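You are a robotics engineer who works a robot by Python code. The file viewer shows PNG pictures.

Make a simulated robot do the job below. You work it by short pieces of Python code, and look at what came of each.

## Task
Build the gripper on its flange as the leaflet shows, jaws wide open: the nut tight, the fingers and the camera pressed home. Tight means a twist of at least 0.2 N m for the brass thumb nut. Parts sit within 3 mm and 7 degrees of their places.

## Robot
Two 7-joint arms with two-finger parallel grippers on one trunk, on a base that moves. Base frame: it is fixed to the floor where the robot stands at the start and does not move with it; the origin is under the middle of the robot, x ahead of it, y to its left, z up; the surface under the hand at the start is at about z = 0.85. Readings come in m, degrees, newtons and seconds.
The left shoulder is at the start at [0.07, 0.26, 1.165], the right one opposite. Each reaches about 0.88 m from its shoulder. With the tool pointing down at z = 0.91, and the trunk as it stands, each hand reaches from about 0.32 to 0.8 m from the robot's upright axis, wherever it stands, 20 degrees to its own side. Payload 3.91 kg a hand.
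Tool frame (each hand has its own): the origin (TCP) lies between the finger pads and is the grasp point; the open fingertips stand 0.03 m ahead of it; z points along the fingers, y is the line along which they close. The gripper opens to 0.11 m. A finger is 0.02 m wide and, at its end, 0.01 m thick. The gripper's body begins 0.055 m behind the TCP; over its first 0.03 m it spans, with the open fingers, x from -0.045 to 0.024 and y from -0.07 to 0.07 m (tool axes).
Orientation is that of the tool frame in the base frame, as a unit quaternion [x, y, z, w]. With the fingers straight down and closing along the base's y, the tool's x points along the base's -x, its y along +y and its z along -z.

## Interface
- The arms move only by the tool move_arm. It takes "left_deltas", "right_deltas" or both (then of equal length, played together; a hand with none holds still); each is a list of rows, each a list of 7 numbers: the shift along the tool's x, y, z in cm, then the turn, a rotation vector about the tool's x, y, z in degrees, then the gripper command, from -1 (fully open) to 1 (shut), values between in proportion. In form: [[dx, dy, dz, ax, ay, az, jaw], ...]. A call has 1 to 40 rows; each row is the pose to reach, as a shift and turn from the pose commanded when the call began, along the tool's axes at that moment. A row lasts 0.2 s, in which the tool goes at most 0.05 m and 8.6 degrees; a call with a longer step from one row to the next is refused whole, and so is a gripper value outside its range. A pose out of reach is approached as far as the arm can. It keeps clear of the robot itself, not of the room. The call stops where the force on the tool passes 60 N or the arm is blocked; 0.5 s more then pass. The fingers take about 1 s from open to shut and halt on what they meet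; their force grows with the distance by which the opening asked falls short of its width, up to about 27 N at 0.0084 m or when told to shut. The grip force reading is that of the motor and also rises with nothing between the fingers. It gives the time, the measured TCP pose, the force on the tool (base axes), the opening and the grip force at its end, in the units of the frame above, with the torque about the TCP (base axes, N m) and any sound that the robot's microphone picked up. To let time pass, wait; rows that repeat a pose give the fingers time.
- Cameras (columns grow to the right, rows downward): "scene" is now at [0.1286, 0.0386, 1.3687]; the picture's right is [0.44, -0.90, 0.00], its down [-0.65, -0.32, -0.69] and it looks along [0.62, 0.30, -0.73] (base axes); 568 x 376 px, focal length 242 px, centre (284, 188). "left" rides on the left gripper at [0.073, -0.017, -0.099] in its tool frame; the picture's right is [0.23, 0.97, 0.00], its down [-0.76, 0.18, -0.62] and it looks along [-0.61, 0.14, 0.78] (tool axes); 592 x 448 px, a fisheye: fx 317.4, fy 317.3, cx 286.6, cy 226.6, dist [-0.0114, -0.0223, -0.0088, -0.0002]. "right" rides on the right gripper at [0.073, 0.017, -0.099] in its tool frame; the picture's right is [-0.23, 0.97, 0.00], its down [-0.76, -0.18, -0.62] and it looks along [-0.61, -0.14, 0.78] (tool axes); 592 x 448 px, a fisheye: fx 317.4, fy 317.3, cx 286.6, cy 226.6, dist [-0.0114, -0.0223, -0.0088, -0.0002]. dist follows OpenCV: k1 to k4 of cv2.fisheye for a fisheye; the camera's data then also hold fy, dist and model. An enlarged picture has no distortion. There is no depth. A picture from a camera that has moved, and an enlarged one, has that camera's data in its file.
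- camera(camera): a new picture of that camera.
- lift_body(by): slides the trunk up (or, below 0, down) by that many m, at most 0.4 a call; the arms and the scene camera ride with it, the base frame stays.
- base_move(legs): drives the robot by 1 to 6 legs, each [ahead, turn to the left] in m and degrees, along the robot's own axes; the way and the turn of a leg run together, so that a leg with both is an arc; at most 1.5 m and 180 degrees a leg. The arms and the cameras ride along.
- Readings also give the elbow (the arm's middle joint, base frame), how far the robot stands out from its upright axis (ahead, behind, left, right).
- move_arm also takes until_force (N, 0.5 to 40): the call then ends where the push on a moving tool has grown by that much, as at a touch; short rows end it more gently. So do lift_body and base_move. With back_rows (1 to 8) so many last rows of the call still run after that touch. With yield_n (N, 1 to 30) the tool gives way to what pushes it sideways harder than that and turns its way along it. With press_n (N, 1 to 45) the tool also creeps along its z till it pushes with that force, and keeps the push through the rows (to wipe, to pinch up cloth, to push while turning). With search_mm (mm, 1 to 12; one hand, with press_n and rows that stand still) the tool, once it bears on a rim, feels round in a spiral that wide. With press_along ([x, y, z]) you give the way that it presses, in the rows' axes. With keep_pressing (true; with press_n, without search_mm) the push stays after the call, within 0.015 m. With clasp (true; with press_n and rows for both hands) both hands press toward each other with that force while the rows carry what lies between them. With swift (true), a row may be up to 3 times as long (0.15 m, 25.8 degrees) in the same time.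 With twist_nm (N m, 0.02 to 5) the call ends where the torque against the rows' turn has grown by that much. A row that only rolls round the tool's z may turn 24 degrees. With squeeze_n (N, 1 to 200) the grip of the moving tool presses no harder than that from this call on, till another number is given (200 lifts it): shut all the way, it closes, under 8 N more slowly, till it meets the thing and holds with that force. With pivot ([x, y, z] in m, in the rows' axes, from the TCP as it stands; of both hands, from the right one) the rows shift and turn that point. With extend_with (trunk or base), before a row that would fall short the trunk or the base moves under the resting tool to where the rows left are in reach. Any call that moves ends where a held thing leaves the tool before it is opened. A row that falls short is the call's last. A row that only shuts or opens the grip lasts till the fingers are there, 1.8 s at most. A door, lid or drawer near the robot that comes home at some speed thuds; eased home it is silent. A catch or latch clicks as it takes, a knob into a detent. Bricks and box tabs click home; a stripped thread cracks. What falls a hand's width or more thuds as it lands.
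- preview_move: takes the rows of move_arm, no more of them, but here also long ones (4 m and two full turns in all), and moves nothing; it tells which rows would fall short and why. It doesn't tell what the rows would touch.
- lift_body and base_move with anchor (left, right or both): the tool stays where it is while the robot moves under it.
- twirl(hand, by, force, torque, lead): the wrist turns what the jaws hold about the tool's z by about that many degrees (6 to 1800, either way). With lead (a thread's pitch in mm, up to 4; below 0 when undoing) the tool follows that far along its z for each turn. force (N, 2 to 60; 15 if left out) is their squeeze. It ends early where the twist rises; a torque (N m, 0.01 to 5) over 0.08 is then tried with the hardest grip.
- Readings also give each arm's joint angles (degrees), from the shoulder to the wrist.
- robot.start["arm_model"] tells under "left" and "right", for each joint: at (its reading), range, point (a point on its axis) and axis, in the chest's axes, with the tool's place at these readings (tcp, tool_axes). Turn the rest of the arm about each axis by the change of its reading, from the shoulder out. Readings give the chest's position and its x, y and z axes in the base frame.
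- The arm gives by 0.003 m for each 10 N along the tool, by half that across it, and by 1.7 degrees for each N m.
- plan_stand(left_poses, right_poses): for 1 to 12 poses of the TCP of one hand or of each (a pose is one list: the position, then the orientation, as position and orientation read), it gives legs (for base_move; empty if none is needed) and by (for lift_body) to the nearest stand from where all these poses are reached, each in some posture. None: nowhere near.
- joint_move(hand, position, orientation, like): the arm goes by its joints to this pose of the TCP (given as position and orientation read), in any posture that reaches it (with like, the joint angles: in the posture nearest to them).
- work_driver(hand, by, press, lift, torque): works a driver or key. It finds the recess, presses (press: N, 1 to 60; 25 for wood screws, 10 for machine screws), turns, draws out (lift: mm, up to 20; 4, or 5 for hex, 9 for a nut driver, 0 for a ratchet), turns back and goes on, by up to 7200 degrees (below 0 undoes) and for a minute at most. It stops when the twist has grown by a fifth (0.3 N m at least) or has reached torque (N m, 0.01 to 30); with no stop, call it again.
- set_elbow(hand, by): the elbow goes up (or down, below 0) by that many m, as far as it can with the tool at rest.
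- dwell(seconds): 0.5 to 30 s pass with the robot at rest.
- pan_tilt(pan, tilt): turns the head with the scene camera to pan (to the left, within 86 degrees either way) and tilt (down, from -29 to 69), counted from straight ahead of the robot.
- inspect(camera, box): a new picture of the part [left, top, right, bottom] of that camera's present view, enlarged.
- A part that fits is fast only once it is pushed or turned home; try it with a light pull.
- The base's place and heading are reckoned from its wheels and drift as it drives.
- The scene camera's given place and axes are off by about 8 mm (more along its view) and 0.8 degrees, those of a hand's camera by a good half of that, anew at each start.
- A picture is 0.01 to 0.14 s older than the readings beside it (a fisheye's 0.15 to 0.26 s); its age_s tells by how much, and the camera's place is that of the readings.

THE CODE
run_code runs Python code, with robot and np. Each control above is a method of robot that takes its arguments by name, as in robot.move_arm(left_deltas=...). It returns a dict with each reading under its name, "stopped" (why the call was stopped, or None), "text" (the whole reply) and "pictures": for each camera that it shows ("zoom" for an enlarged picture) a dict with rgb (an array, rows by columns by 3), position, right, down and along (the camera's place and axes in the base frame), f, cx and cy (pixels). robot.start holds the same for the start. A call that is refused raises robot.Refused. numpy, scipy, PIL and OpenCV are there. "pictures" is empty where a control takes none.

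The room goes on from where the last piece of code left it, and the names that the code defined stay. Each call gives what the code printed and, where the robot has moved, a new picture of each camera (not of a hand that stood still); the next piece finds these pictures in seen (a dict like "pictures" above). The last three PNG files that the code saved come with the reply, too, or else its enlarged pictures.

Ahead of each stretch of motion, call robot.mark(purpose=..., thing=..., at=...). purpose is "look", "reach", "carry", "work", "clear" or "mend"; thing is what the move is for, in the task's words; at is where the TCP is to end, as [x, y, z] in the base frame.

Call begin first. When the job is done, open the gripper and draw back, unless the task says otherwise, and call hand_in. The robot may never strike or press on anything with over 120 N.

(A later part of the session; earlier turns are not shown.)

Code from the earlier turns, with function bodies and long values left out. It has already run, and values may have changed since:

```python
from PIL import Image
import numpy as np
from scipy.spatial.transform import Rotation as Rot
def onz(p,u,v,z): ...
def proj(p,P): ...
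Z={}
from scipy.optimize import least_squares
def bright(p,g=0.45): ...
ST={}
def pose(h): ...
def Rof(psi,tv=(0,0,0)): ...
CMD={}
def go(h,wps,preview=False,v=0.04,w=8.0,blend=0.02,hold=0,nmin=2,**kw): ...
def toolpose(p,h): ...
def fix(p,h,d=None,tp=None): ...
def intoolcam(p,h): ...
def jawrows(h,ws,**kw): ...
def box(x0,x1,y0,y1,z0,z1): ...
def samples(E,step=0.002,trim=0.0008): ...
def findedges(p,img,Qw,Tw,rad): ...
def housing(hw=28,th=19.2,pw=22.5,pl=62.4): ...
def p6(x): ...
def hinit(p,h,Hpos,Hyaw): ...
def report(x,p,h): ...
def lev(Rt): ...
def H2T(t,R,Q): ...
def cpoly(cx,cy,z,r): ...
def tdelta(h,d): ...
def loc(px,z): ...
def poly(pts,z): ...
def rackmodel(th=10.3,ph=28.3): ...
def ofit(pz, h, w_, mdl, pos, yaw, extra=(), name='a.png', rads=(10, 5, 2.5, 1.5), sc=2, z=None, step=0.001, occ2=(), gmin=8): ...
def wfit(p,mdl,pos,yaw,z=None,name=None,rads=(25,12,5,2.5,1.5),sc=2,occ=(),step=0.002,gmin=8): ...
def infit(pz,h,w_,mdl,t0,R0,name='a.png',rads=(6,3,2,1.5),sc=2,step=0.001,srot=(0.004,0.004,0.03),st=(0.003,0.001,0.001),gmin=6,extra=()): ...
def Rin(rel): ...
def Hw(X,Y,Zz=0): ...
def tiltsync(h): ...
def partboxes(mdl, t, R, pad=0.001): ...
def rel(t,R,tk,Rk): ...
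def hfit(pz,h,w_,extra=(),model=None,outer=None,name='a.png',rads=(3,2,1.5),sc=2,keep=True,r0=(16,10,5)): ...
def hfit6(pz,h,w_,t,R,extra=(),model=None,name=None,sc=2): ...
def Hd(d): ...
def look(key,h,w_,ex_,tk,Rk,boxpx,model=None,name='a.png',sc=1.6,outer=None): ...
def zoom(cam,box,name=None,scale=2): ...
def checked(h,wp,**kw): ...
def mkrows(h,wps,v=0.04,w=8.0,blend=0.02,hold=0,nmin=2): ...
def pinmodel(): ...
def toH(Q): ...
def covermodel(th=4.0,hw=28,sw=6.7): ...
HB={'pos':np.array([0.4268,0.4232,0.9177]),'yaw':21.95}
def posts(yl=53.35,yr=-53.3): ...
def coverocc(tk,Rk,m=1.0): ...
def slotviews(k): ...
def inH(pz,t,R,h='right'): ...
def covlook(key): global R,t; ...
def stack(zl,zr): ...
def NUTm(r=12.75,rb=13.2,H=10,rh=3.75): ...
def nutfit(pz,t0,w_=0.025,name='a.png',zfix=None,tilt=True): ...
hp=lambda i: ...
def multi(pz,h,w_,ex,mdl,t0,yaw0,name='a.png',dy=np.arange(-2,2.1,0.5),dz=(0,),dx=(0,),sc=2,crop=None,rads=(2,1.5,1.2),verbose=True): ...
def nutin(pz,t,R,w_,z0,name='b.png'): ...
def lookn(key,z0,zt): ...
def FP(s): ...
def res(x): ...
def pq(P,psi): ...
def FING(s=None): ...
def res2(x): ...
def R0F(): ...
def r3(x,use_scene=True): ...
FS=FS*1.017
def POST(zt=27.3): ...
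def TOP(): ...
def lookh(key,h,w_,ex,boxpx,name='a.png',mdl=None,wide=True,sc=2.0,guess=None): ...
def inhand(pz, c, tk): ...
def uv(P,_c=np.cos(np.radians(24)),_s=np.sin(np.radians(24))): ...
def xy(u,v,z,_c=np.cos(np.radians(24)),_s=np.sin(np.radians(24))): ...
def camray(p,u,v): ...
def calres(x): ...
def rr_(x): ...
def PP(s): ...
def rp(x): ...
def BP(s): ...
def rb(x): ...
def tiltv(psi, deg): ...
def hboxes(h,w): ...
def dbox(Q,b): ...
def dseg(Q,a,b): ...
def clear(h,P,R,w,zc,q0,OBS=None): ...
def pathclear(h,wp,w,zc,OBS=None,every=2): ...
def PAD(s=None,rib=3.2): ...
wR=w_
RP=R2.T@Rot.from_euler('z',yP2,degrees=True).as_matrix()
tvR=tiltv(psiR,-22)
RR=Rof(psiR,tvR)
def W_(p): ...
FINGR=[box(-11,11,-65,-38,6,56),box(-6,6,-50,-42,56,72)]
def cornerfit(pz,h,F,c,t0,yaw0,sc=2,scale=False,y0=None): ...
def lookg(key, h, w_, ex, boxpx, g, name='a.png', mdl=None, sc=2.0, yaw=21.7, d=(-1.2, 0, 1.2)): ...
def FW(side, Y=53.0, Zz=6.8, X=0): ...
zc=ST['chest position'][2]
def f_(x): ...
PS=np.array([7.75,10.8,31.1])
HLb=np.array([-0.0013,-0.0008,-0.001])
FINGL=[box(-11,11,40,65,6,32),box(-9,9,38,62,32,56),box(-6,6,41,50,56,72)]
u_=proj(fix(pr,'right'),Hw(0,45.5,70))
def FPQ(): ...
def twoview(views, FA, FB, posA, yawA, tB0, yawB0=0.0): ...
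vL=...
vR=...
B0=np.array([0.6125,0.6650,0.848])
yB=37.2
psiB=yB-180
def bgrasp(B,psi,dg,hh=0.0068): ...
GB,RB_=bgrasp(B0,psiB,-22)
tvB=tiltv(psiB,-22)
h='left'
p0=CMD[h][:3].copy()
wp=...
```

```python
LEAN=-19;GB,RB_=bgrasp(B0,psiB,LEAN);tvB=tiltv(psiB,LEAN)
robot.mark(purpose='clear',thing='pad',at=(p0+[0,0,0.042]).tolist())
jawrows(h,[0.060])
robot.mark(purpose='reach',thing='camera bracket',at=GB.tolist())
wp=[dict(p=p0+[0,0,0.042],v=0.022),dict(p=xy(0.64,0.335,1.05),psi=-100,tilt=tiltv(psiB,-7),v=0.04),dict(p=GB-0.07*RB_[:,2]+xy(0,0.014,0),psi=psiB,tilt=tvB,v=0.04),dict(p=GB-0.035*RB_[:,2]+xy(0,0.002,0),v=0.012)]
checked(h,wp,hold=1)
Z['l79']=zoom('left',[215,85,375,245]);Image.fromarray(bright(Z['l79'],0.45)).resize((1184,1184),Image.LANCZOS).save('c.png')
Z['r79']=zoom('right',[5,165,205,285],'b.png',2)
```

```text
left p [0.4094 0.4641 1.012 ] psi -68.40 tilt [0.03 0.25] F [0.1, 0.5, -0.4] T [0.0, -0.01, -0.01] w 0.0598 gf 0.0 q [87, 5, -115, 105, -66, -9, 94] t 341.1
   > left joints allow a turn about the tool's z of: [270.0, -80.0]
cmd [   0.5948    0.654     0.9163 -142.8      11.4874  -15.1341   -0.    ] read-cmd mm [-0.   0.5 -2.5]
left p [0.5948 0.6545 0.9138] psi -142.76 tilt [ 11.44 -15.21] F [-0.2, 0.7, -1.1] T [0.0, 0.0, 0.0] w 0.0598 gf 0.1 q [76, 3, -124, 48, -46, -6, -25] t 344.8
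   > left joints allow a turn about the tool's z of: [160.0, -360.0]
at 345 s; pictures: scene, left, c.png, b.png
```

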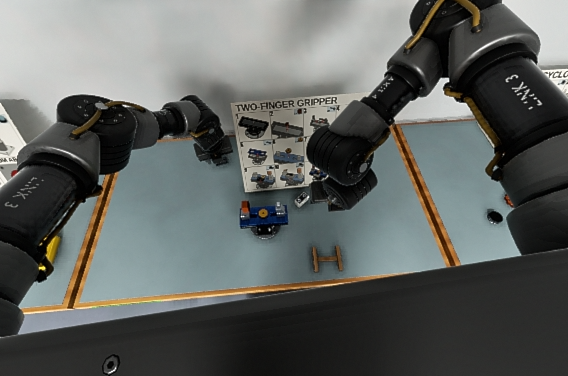

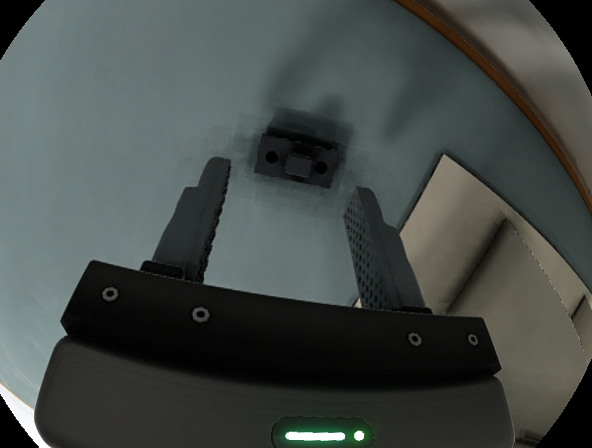

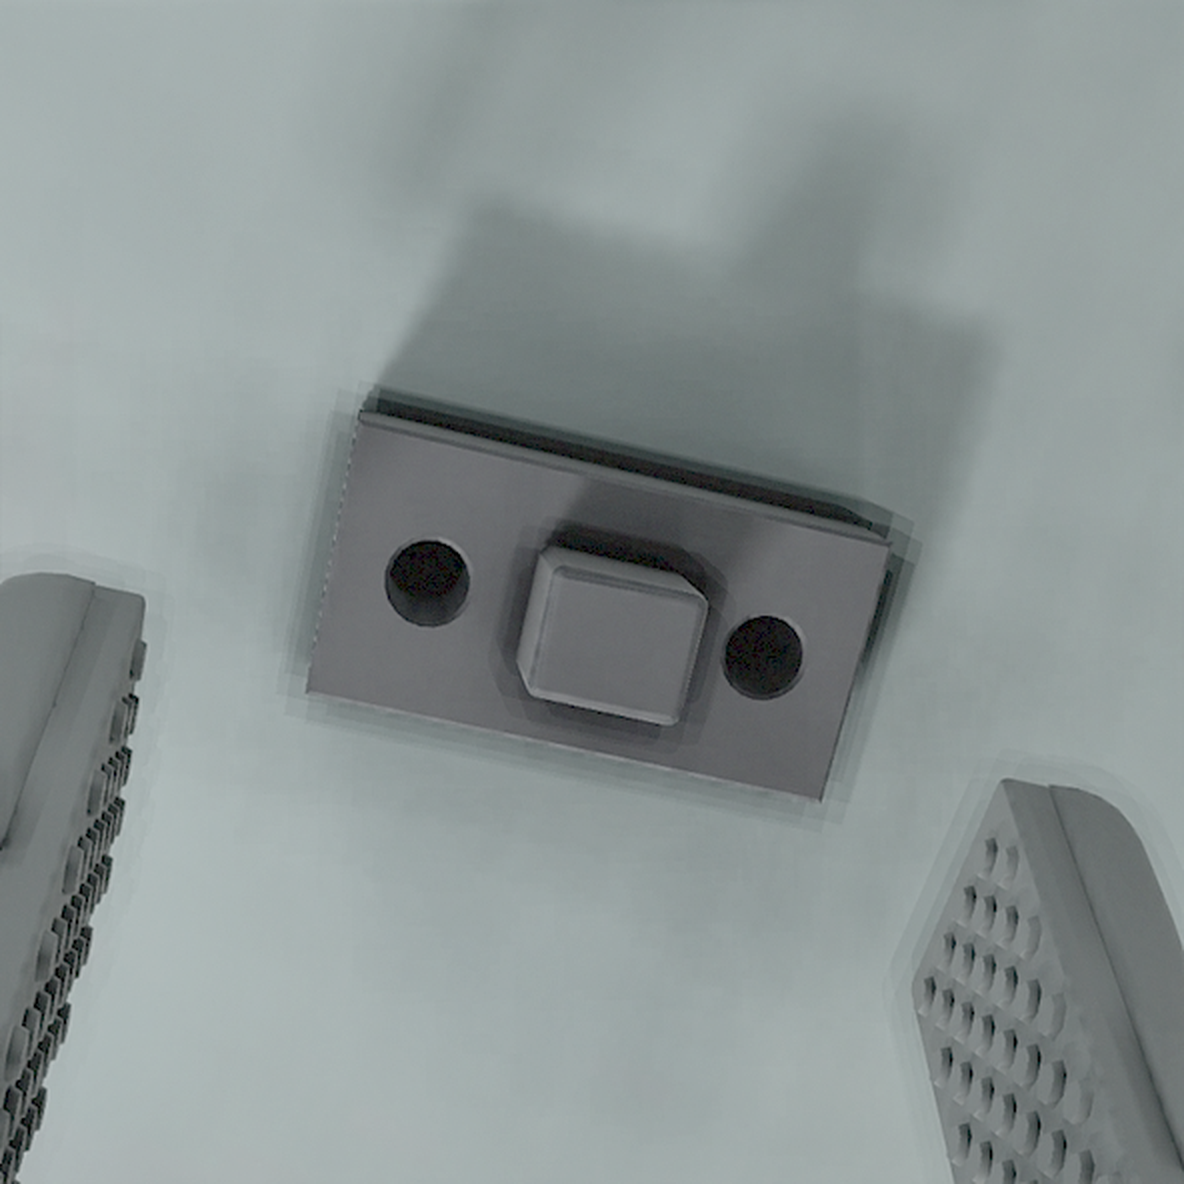

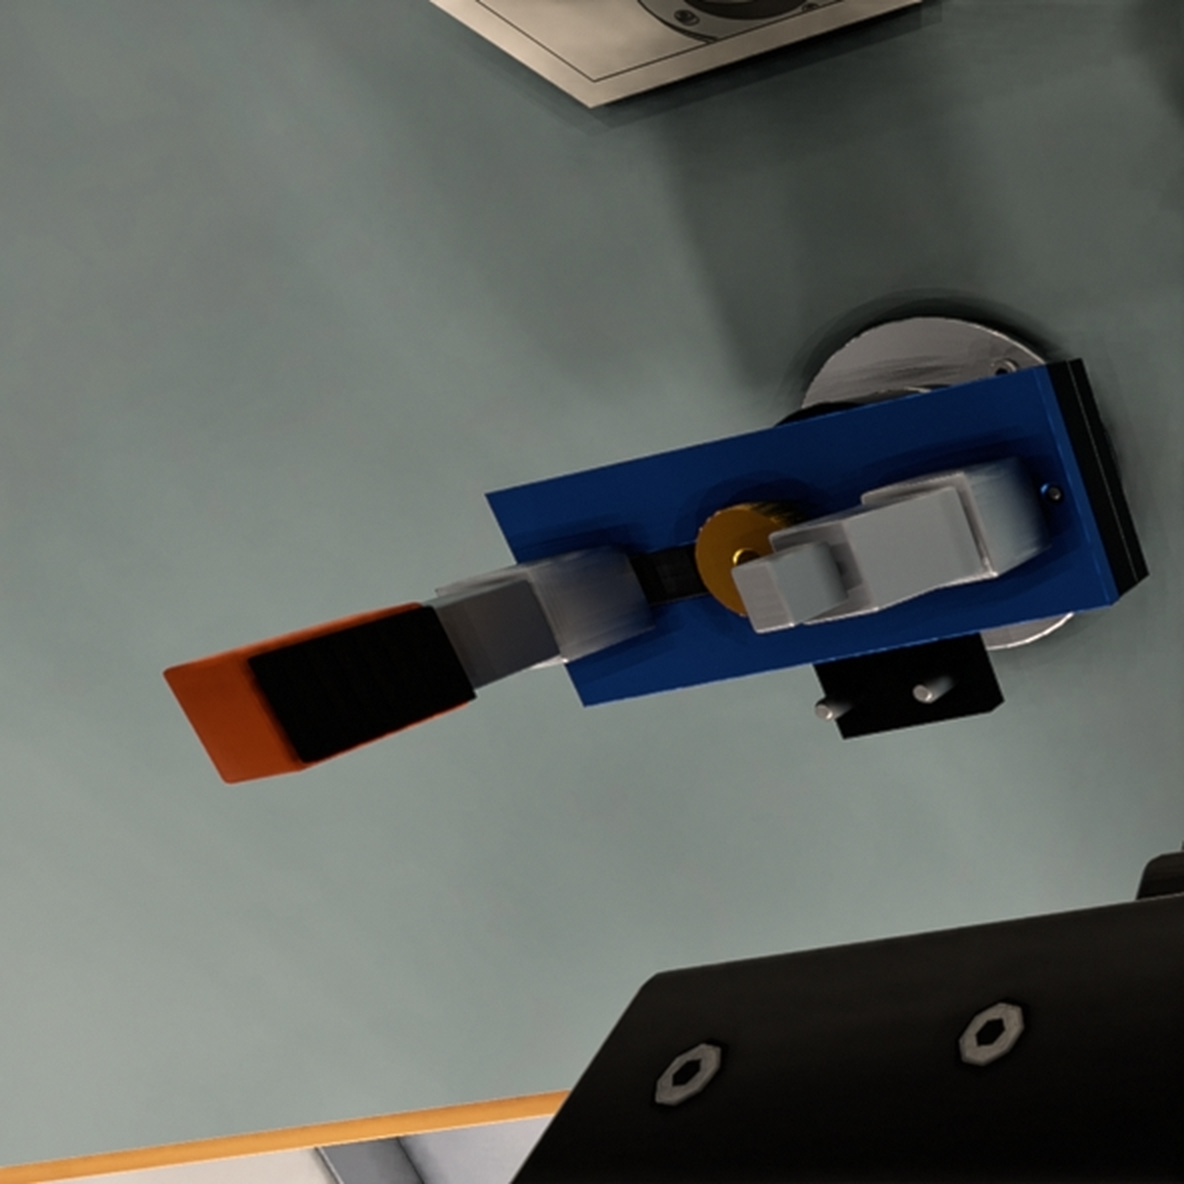

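```python
c79=dict(Tpp=(358,417),Tpm=(891,543),Tmm=(822,802),Tmp=(305,692),Hp=(427.5,582),Hm=(763,656),Ppp=(551,566),Ppm=(710,600),Pmm=(677,727),Pmp=(526,695))
P_,Rt_=toolpose(Z['l79'],h);pt=intoolcam(Z['l79'],h)
def f_(x):
    t,R=lev(Rt_)(np.r_[x[:3]/1000,np.radians(x[3])]);F=BP([x[4],22,13,x[5],x[6],x[7],x[8]]);return np.concatenate([proj(pt,t+R@F[k])*2-np.array(v) for k,v in c79.items()])
s6=least_squares(f_,[0,0,70,37,11,4.5,6,27,14]);print(np.round(s6.x,2),np.std(s6.fun))
tb=s6.x[:3]/1000;print('base',P_+Rt_@tb,P_,CMD[h][:3],pose(h)[0],np.degrees(np.arctan2(-Rt_[1,0],-Rt_[0,0])))
print('hole dia',np.linalg.norm(onz(fix(Z['l79'],h),385/2,582/2,(P_+Rt_@tb)[2]+0.013)-onz(fix(Z['l79'],h),470/2,582/2,(P_+Rt_@tb)[2]+0.013)))
```

```text
[-1.35  2.89 67.68 37.   10.96  4.87  6.   27.05 14.06] 1.202604477422766
base [0.6124 0.6647 0.8485] [0.5941 0.6545 0.913 ] [0.5948 0.654  0.9163] [0.5948 0.6545 0.9138] -142.73408721188403
hole dia 0.006810206652149036
at 345 s; pictures: none, as the robot has not moved
```

```python
BS=np.array([10.96,22,13,4.87,6,27.05,14.06]);yB=37.0
tdes=np.array([0,0,0.030])+Rt_.T@[0,0,-0.0070];d_=Rt_@(tb-tdes);print(tdes,d_)
psiB=CMD[h][3]+(yB-180+142.73);tvB=tiltv(psiB,LEAN);RB_=Rof(psiB,tvB)
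tgt=CMD[h][:3]+d_
go(h,[dict(p=tgt-0.016*RB_[:,2],psi=psiB,tilt=tvB,v=0.011),dict(p=tgt,v=0.006)],blend=0.002)
jawrows(h,[0.0],squeeze_n=22);wL=ST['left_gripper_width']
Z['l80']=zoom('left',[215,115,375,275]);Image.fromarray(bright(Z['l80'],0.45)).resize((1184,1184),Image.LANCZOS).save('c.png')
```

```text
[-0.0023 -0.      0.0366] [ 0.0105  0.0043 -0.0291]
cmd [   0.6054    0.6583    0.8872 -143.07     11.4159  -15.188    -0.    ] read-cmd mm [-0.2  1.2 -0.4]
left p [0.6052 0.6595 0.8868] psi -142.76 tilt [ 11.44 -15.21] F [0.2, -0.4, -0.3] T [-0.04, -0.03, -0.01] w 0.0598 gf 0.1 q [70, -2, -123, 31, -44, -2, -33] t 346.3
   > left joints allow a turn about the tool's z of: [160.0, -360.0]
left p [0.6054 0.6595 0.8868] psi -142.76 tilt [ 11.4 -15.1] F [0.7, 0.1, -0.4] T [0.02, 0.02, -0.05] w 0.0434 gf 21.2 q [70, -2, -123, 31, -44, -2, -33] t 347.6
   > left joints allow a turn about the tool's z of: [160.0, -360.0]
at 348 s; pictures: scene, left, c.png
```

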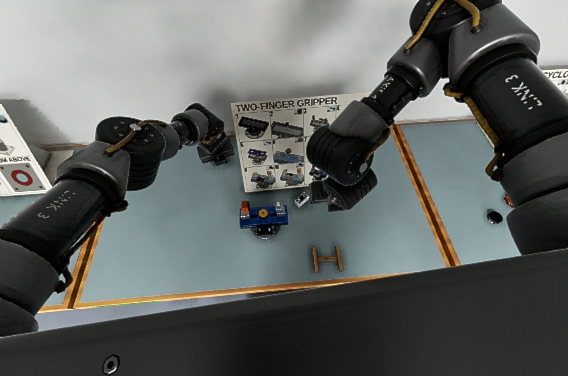

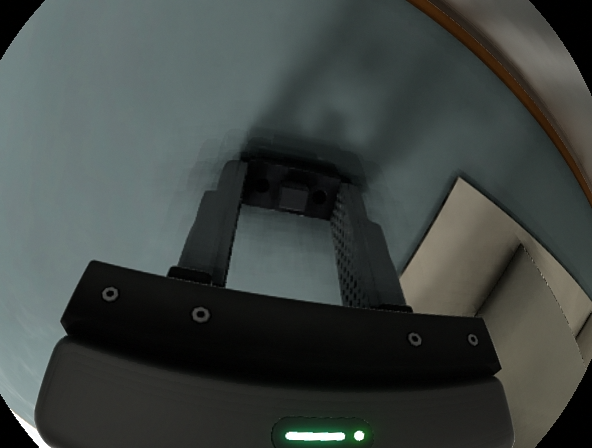

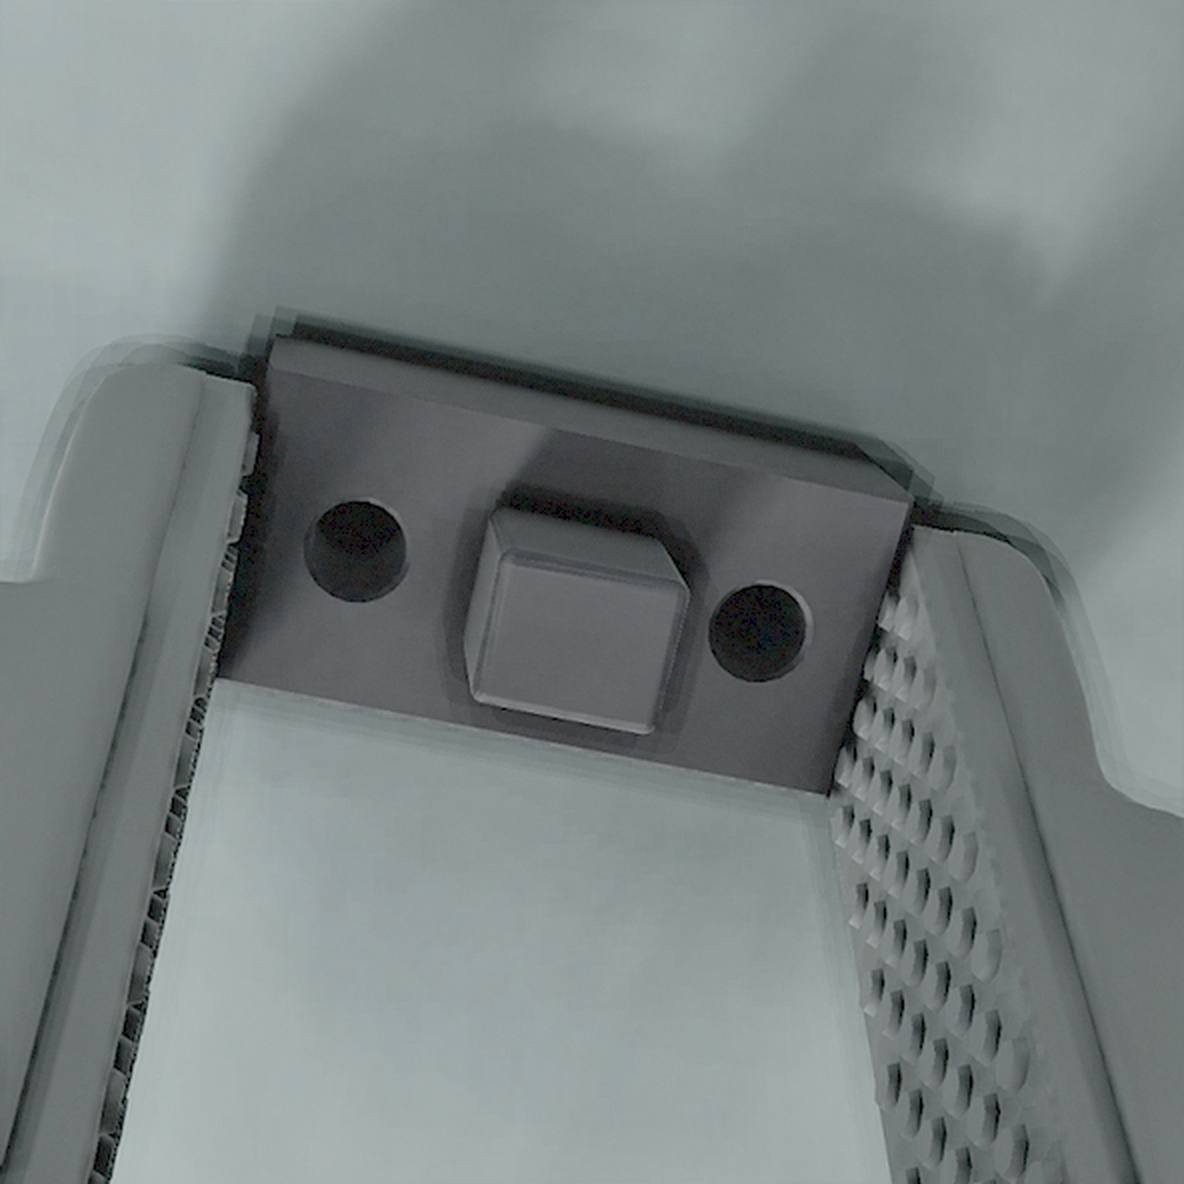

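```python
c80=dict(Bpp=(275,335),Tpp=(268,369),Tpm=(912,502),Tmm=(829,795),Hp=(357,550),Hm=(761,631),Ppp=(503,553),Ppm=(692,589),Pmm=(656,738),Pmp=(473,703),Bpm=(872,461))
tB,RBk,yw=cornerfit(Z['l80'],h,BP(BS),c80,[-2,0,37],37)
print(Rot.from_matrix(RBk@(RB_.T@Rot.from_euler('z',psiB+180,degrees=True).as_matrix()).T).as_rotvec(degrees=True))
psiS=HB['yaw']-0.15-180;tvS=tiltv(psiS,LEAN);RS=Rof(psiS,tvS)
seatB=Hw(-42.3,0,-12.4)+HLb-RS@tB
robot.mark(purpose='carry',thing='camera bracket',at=seatB.tolist())
p0=CMD[h][:3].copy();waitL=Hw(-45,160,110)
wp=[dict(p=p0+[0,0,0.012]-0.012*RB_[:,2]+xy(0,0.003,0),v=0.012),dict(p=xy(0.75,0.385,0.97),v=0.035),dict(p=waitL,psi=psiS,tilt=tvS,v=0.045)]
Y=go(h,wp,preview=True);q=np.array(ST[h+'_joint angles']);mins=[]
for y in Y:
    o_,q,e=clear(h,y[:3],Rof(y[3],y[4:7]),0.044,zc,q);mins.append(min(o_.values()))
print(mins);assert min(mins)>=12
checked(h,wp)
```

```text
in tool [-2.188 -0.219 37.63  37.618  1.   ] rms 1.68 base [0.6133 0.6657 0.8486] psi -142.73
[ 0.2595 -0.0181 -0.3255]
11 rows; every row is in reach
[15, 17, 23, 35, 54, 73, 85, 113, 150, 188, 210]
cmd [   0.3253    0.5548    1.0277 -158.2       7.056   -17.6412   -0.    ] read-cmd mm [-3.1 -0.3 -1.3]
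left p [0.3222 0.5545 1.0264] psi -158.15 tilt [  7.13 -17.49] F [0.5, -0.2, 0.8] T [0.02, 0.0, 0.03] w 0.0429 gf 21.0 q [90, 16, -125, 135, -72, -42, 25] t 350.9
   > left joints allow a turn about the tool's z of: [190.0, -140.0]
at 351 s; pictures: scene, left
```

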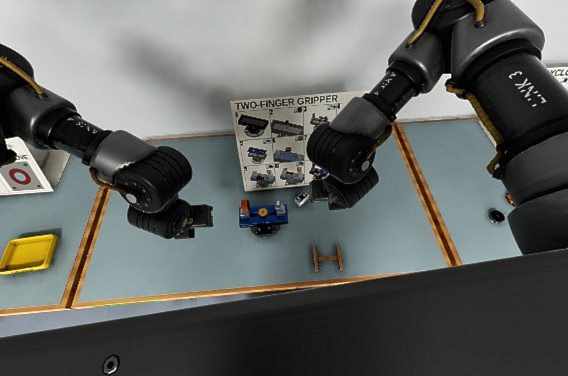

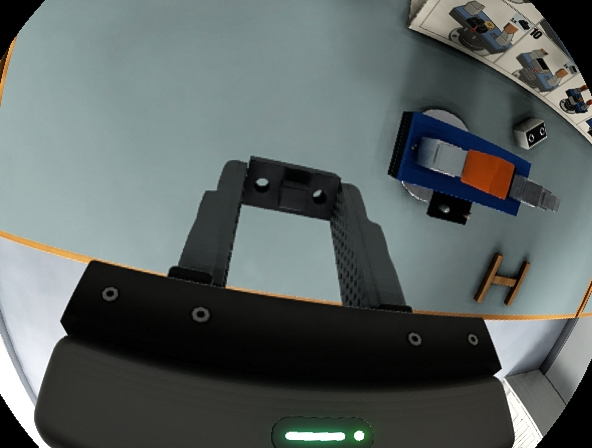

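```python
h='right'
Z['r81']=zoom('right',[215,125,375,285])
tP,RP_=infit(Z['r81'],h,wR,PAD(),np.array([-0.008,0.0016,0.0352]),RP,name='b.png',rads=(8,4,3,2),st=(0.003,0.0003,0.001),srot=(0.002,0.002,0.002))
seatR=Hw(0,-52.9+7.1,55.8)-RR@tP
robot.mark(purpose='carry',thing='pad',at=seatR.tolist())
tgt=seatR+[0,0,0.0162+0.007]
checked(h,[dict(p=tgt+[0,0,0.018],v=0.035),dict(p=tgt,v=0.007)],hold=1)
Z['r82']=zoom('right',[215,115,375,275],'a.png',2)
pl=robot.camera(camera='left')['pictures']['left'];u_=proj(fix(pl,'left'),Hw(0,-46,68));print(u_)
Z['l82']=zoom('left',[min(u_[0]-45,502),u_[1]-40,min(u_[0]+45,592),u_[1]+40],'c.png',2)
```

```text
in tool mm [-7.8   1.53 34.77] rot deg [-0.84  0.61 -0.16] sd [0.11 0.08 0.19 2.2  1.49 2.78] e 0.10 n 88
cmd [   0.438     0.38      1.0319 -158.25      8.1523  -20.4338   -0.    ] read-cmd mm [ 1.4  0.1 -0.3]
right p [0.4394 0.3801 1.0316] psi -158.16 tilt [  8.34 -20.12] F [0.8, 0.3, 0.7] T [-0.02, 0.0, -0.02] w 0.0185 gf 14.8 q [95, -9, -124, 117, -70, -28, 40] t 352.9
   > right joints allow a turn about the tool's z of: [130.0, -210.0]
[551.8923 201.8746]
at 353 s; pictures: scene, right, b.png, a.png, c.png
```

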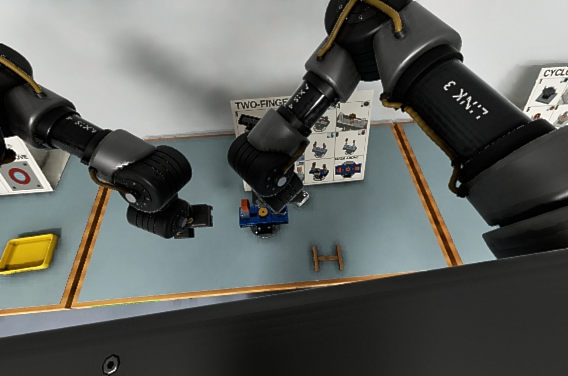

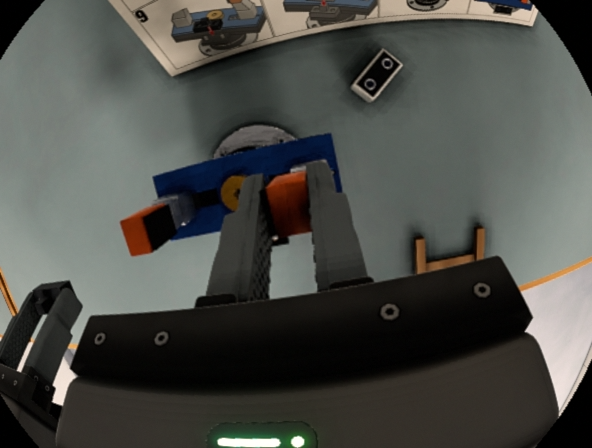

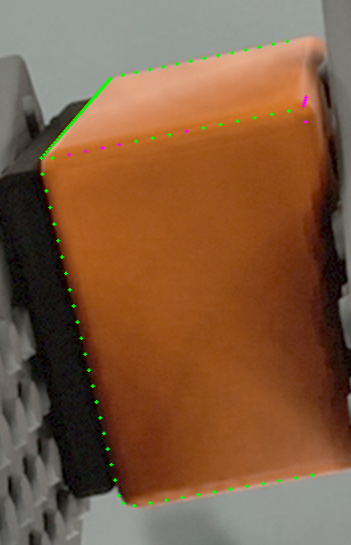

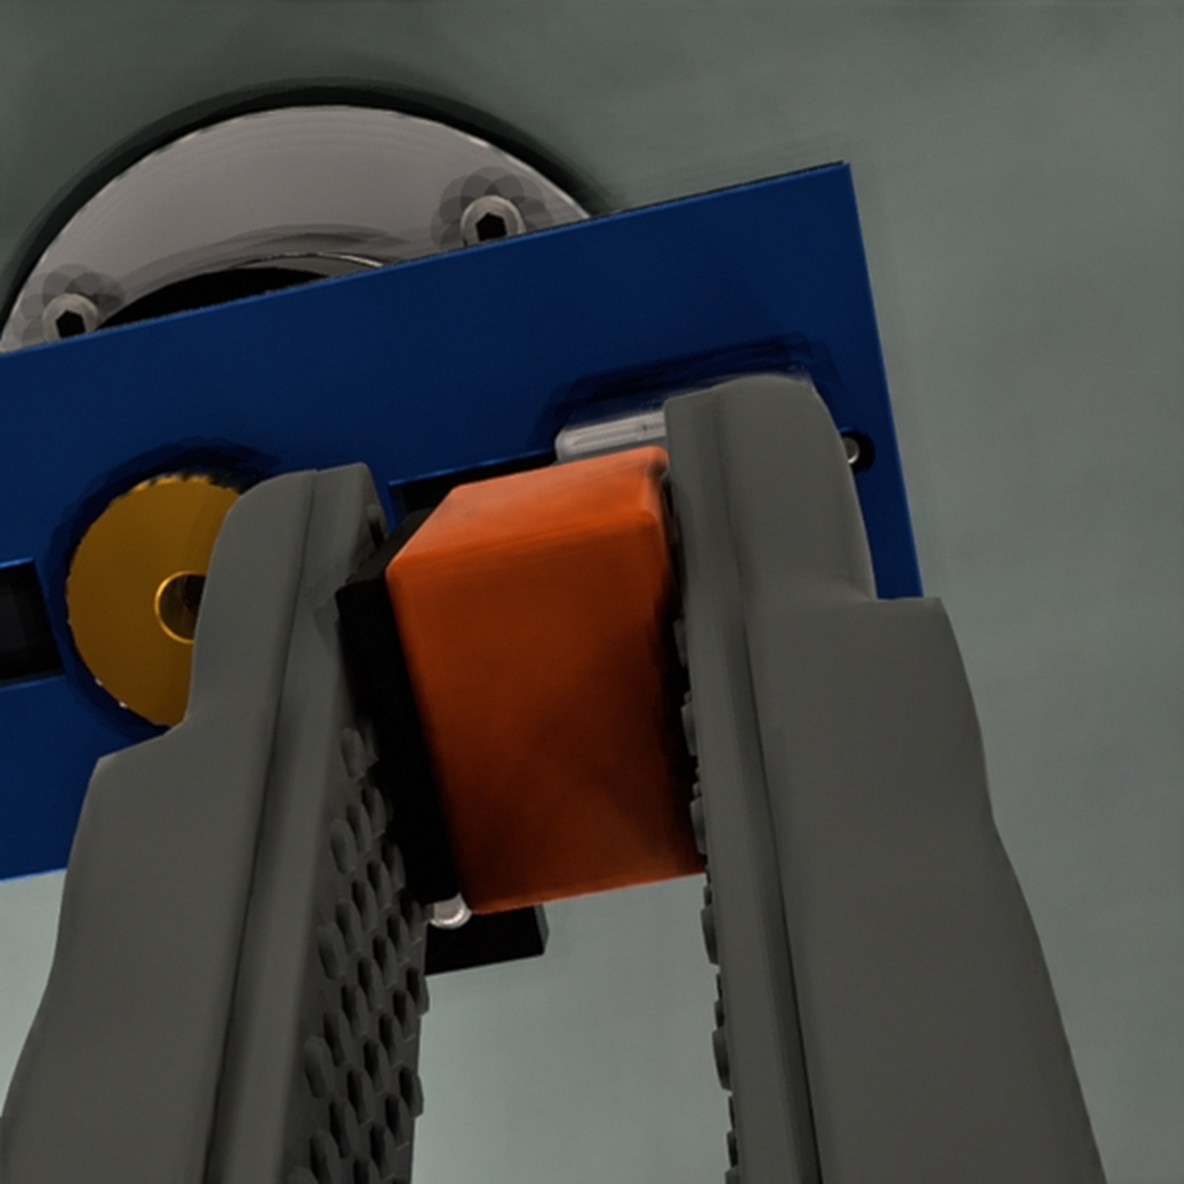

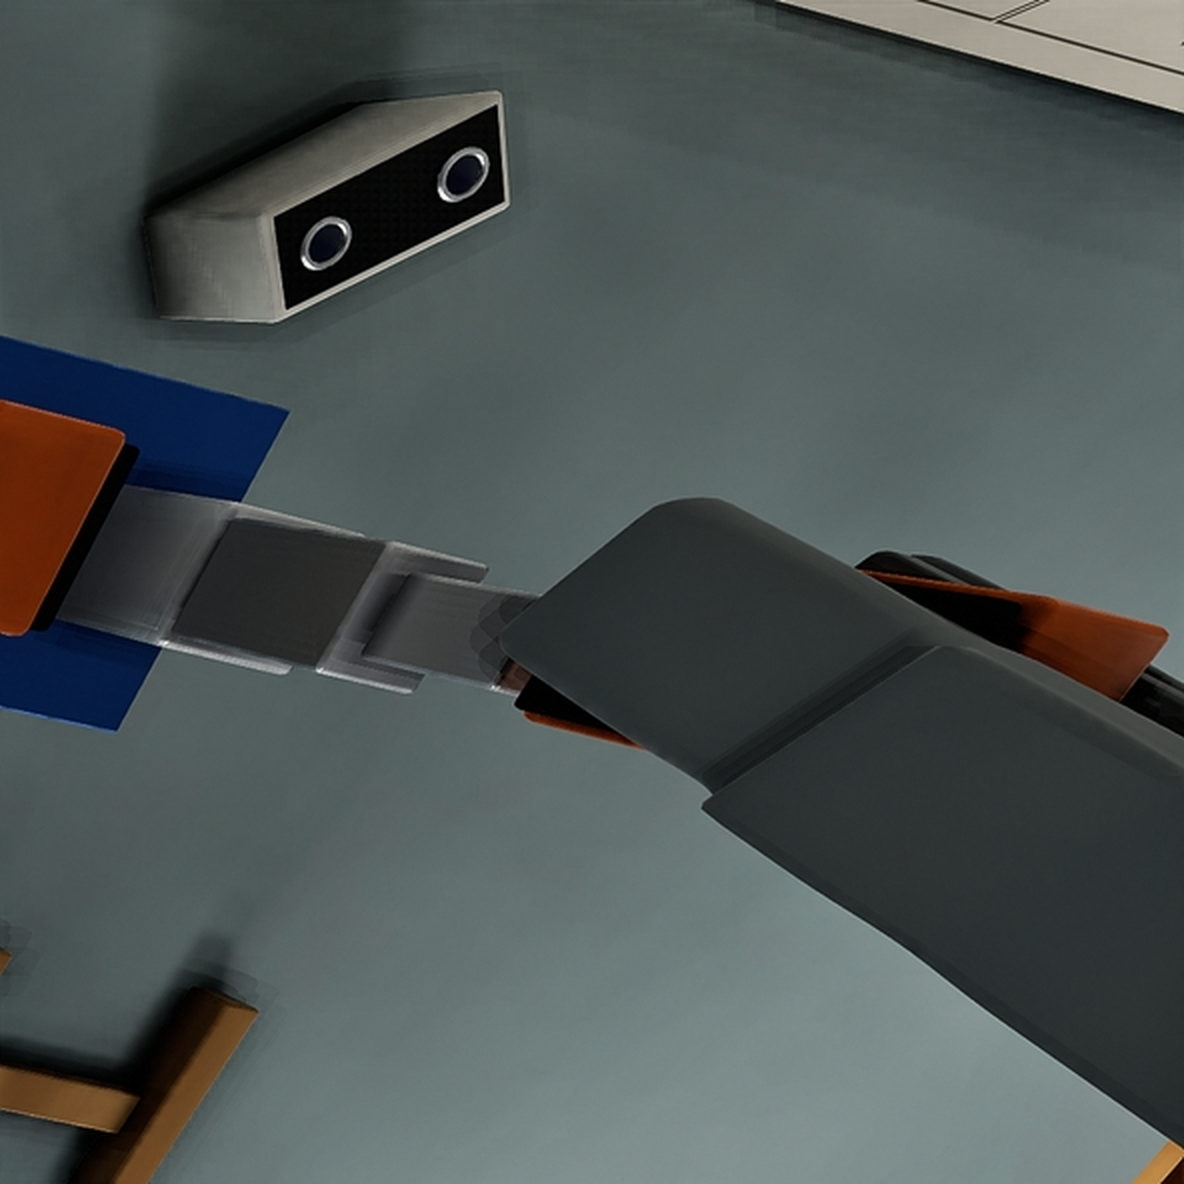

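```python
PADL=[box(-11,11,34,54,55,88)];EXTRA=FINGR+FINGL+PADL
PB=partboxes(PAD(),tP,RP)
g=Rot.from_euler('z',-HB['yaw'],degrees=True).as_matrix()@(CMD[h][:3]-HB['pos'])*1000+[1,0,-1]
t,R=lookg('r82w',h,wR,PB,[130,95,370,280],g,name='a.png',d=(-1.5,0,1.5));pp,_=rel(t,R,tP,RP)
pH=inH(Z['r82'],t,R,'right');print('ledge corner',np.round(onz(pH,554/2,431/2,0.0316)*1000,2),'expected X 10.8, Y',-52.9+11.9)
vL=(fix(Z['l82'],'left'),2,dict(Tpm=(238,502),Tpp=(158,643),Tmm=(366,536),Tmp=(288,675),Vpm=(389,541),Vpp=(316,670),Vmm=(490,566),Vmp=(412,693),Ppp=(492,688)),dict(Bpp=(522,717),Tpm=(1050,594),Tmm=(1170,631)))
FA=FPQ();Rz=Rot.from_euler('z',90,degrees=True).as_matrix()
for k,q in dict(c1=(28,-72,5),c2=(28,72,5),c3=(-28,72,5)).items(): FA[k]=Rz.T@(np.array(q)-[0,-52.9,6.8])/1000
pr_=fix(Z['r82'],'right');cA={k:tuple(proj(pH,np.array(q)/1000.)*2) for k,q in dict(c1=(28,-72,5),c2=(28,72,5),c3=(-28,72,5)).items()}
vR=(pr_,2,dict(Tpm=(554,431),**cA),dict(Bpm=(453,486),Bmm=(668,444),Tpm=(385,570),Tpp=(470,917)))
x=twoview([vL,vR],FA,PP(PS),Hw(0,-52.9,6.8),HB['yaw']+89.8,[7,0,72])
```

```text
best: tool in housing [ -3.05 -44.61 111.85] housing [0.4262 0.4244 0.9185] yaw 21.59 e 0.30 n 134
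part in housing mm [  2.69 -45.92  76.68] rpy [ 0.1  -0.32 90.23]
ledge corner [ 11.38 -41.01  31.6 ] expected X 10.8, Y -41.0
B in A [ 6.75 -2.75 71.92  0.48] sd [0.1  0.08 0.16 0.24] cams [ 0.3 -0.4  2.3 -0.3 -0.8  1.1  0.7 -0.1] rms 1.62
at 353 s; pictures: a.png
```

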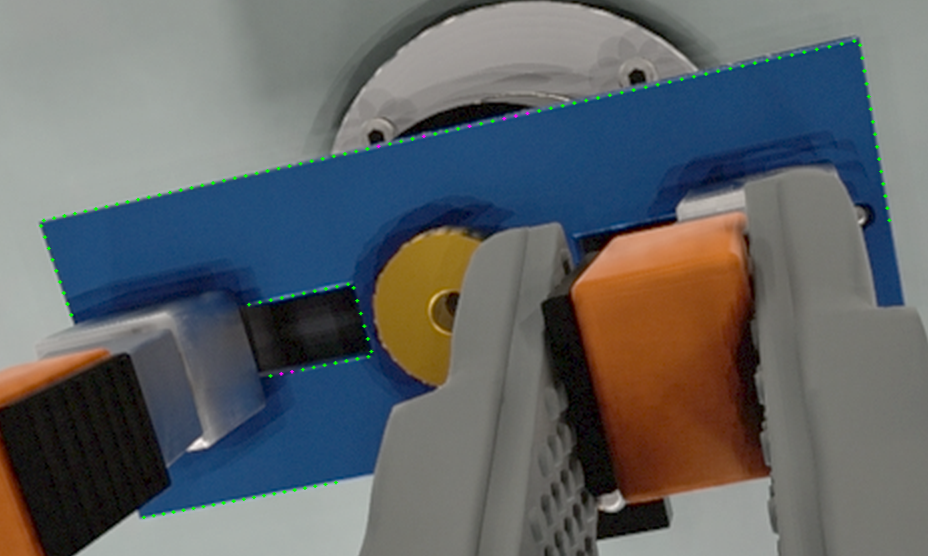

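```python
p0=CMD[h][:3].copy()
go(h,[dict(p=p0+Hd([-2.7,0.1,-3.5]),v=0.0025),dict(p=p0+Hd([-2.7,0.1,-9]),v=0.0014),dict(p=p0+Hd([-2.7,0.1,-18]),v=0.003),dict(p=p0+Hd([-2.7,0.1,-27]),v=0.0018)],blend=0.001,until_force=5)
CMD[h][4:7]=tvR;print((CMD[h][:3]-p0)*1000)
t,R=lookg('r83w',h,wR,PB,[130,95,370,280],[-5.6,-44.6,111.85+(CMD[h][2]-p0[2])*1000],name='a.png',d=(-1.5,0,1.5));pp,_=rel(t,R,tP,RP)
Z['l83']=zoom('left',[502,u_[1]-40,592,u_[1]+40],'c.png',1.5)
```

```text
[synced] stopped: stopped in row 13 (right hand): the force on the tool changed by as much as was asked; the commanded pose now lies on the row's line, as far along as the tool got
right p [0.4365 0.3792 1.0115] psi -158.16 tilt [  8.34 -20.12] F [-0.2, -1.1, 1.1] T [0.0, -0.03, -0.02] w 0.0185 gf 16.0 q [92, -10, -126, 115, -69, -30, 39] t 356.0
   > right joints allow a turn about the tool's z of: [130.0, -210.0]
   > stopped in row 13 (right hand): the force on the tool changed by as much as was asked; the commanded pose now lies on the row's line, as far along as the tool got
[ -1.473   -0.7916 -20.3608]
best: tool in housing [ -6.13 -44.28  90.34] housing [0.4275 0.4231 0.921 ] yaw 21.95 e 0.31 n 142
part in housing mm [ -0.44 -45.72  55.16] rpy [ 0.16 -0.17 89.9 ]
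at 356 s; pictures: scene, right, a.png, c.png
```

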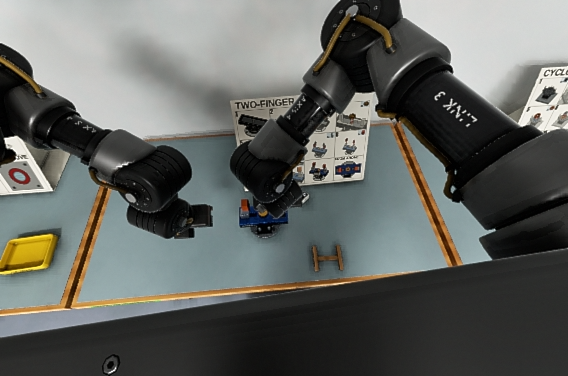

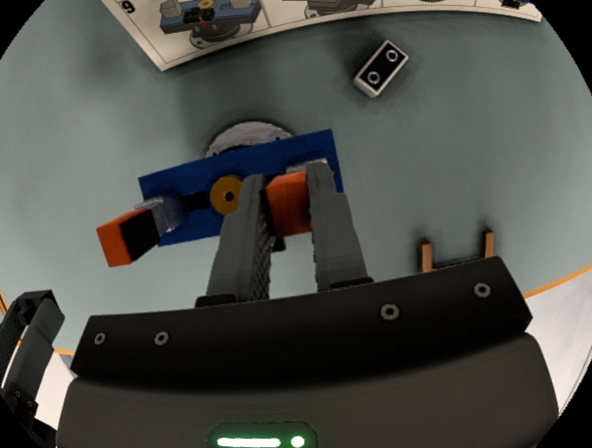

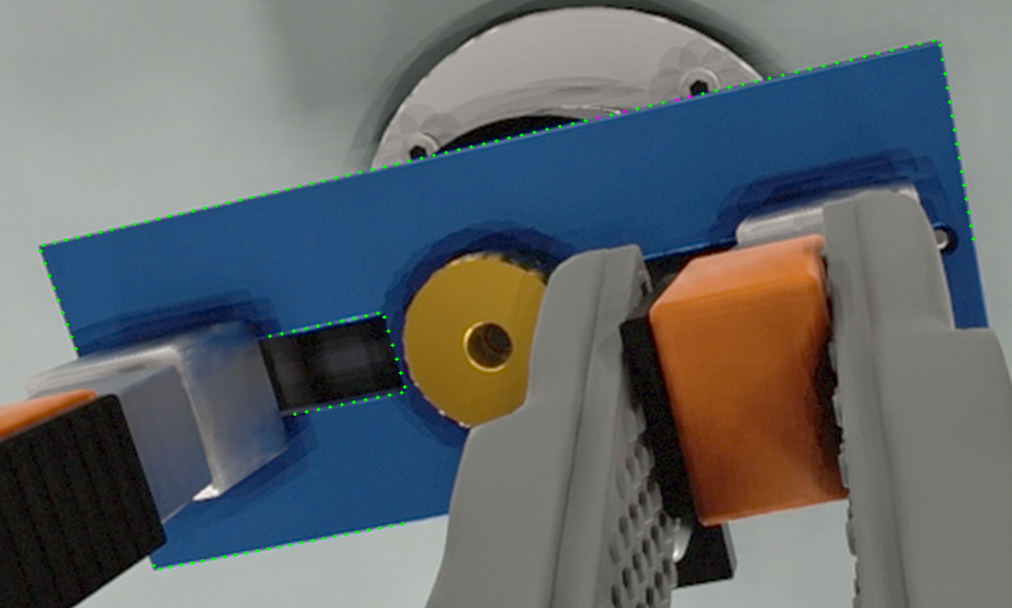

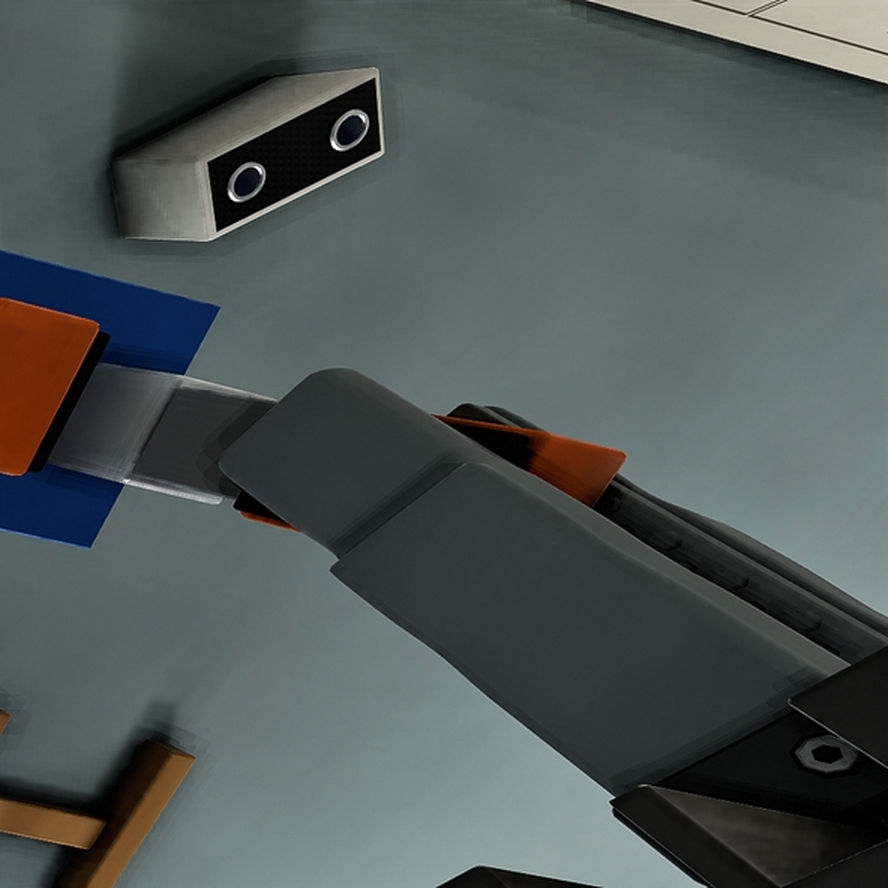

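```python
Z['r84']=zoom('right',[345,33,417,105],'a.png',2)
Z['leaf10']=zoom('right',[255,0,400,40],'b.png',2)
Z['s84']=zoom('scene',[345,158,368,182],'c.png',2)
```

```text
at 356 s; pictures: a.png, b.png, c.png
```

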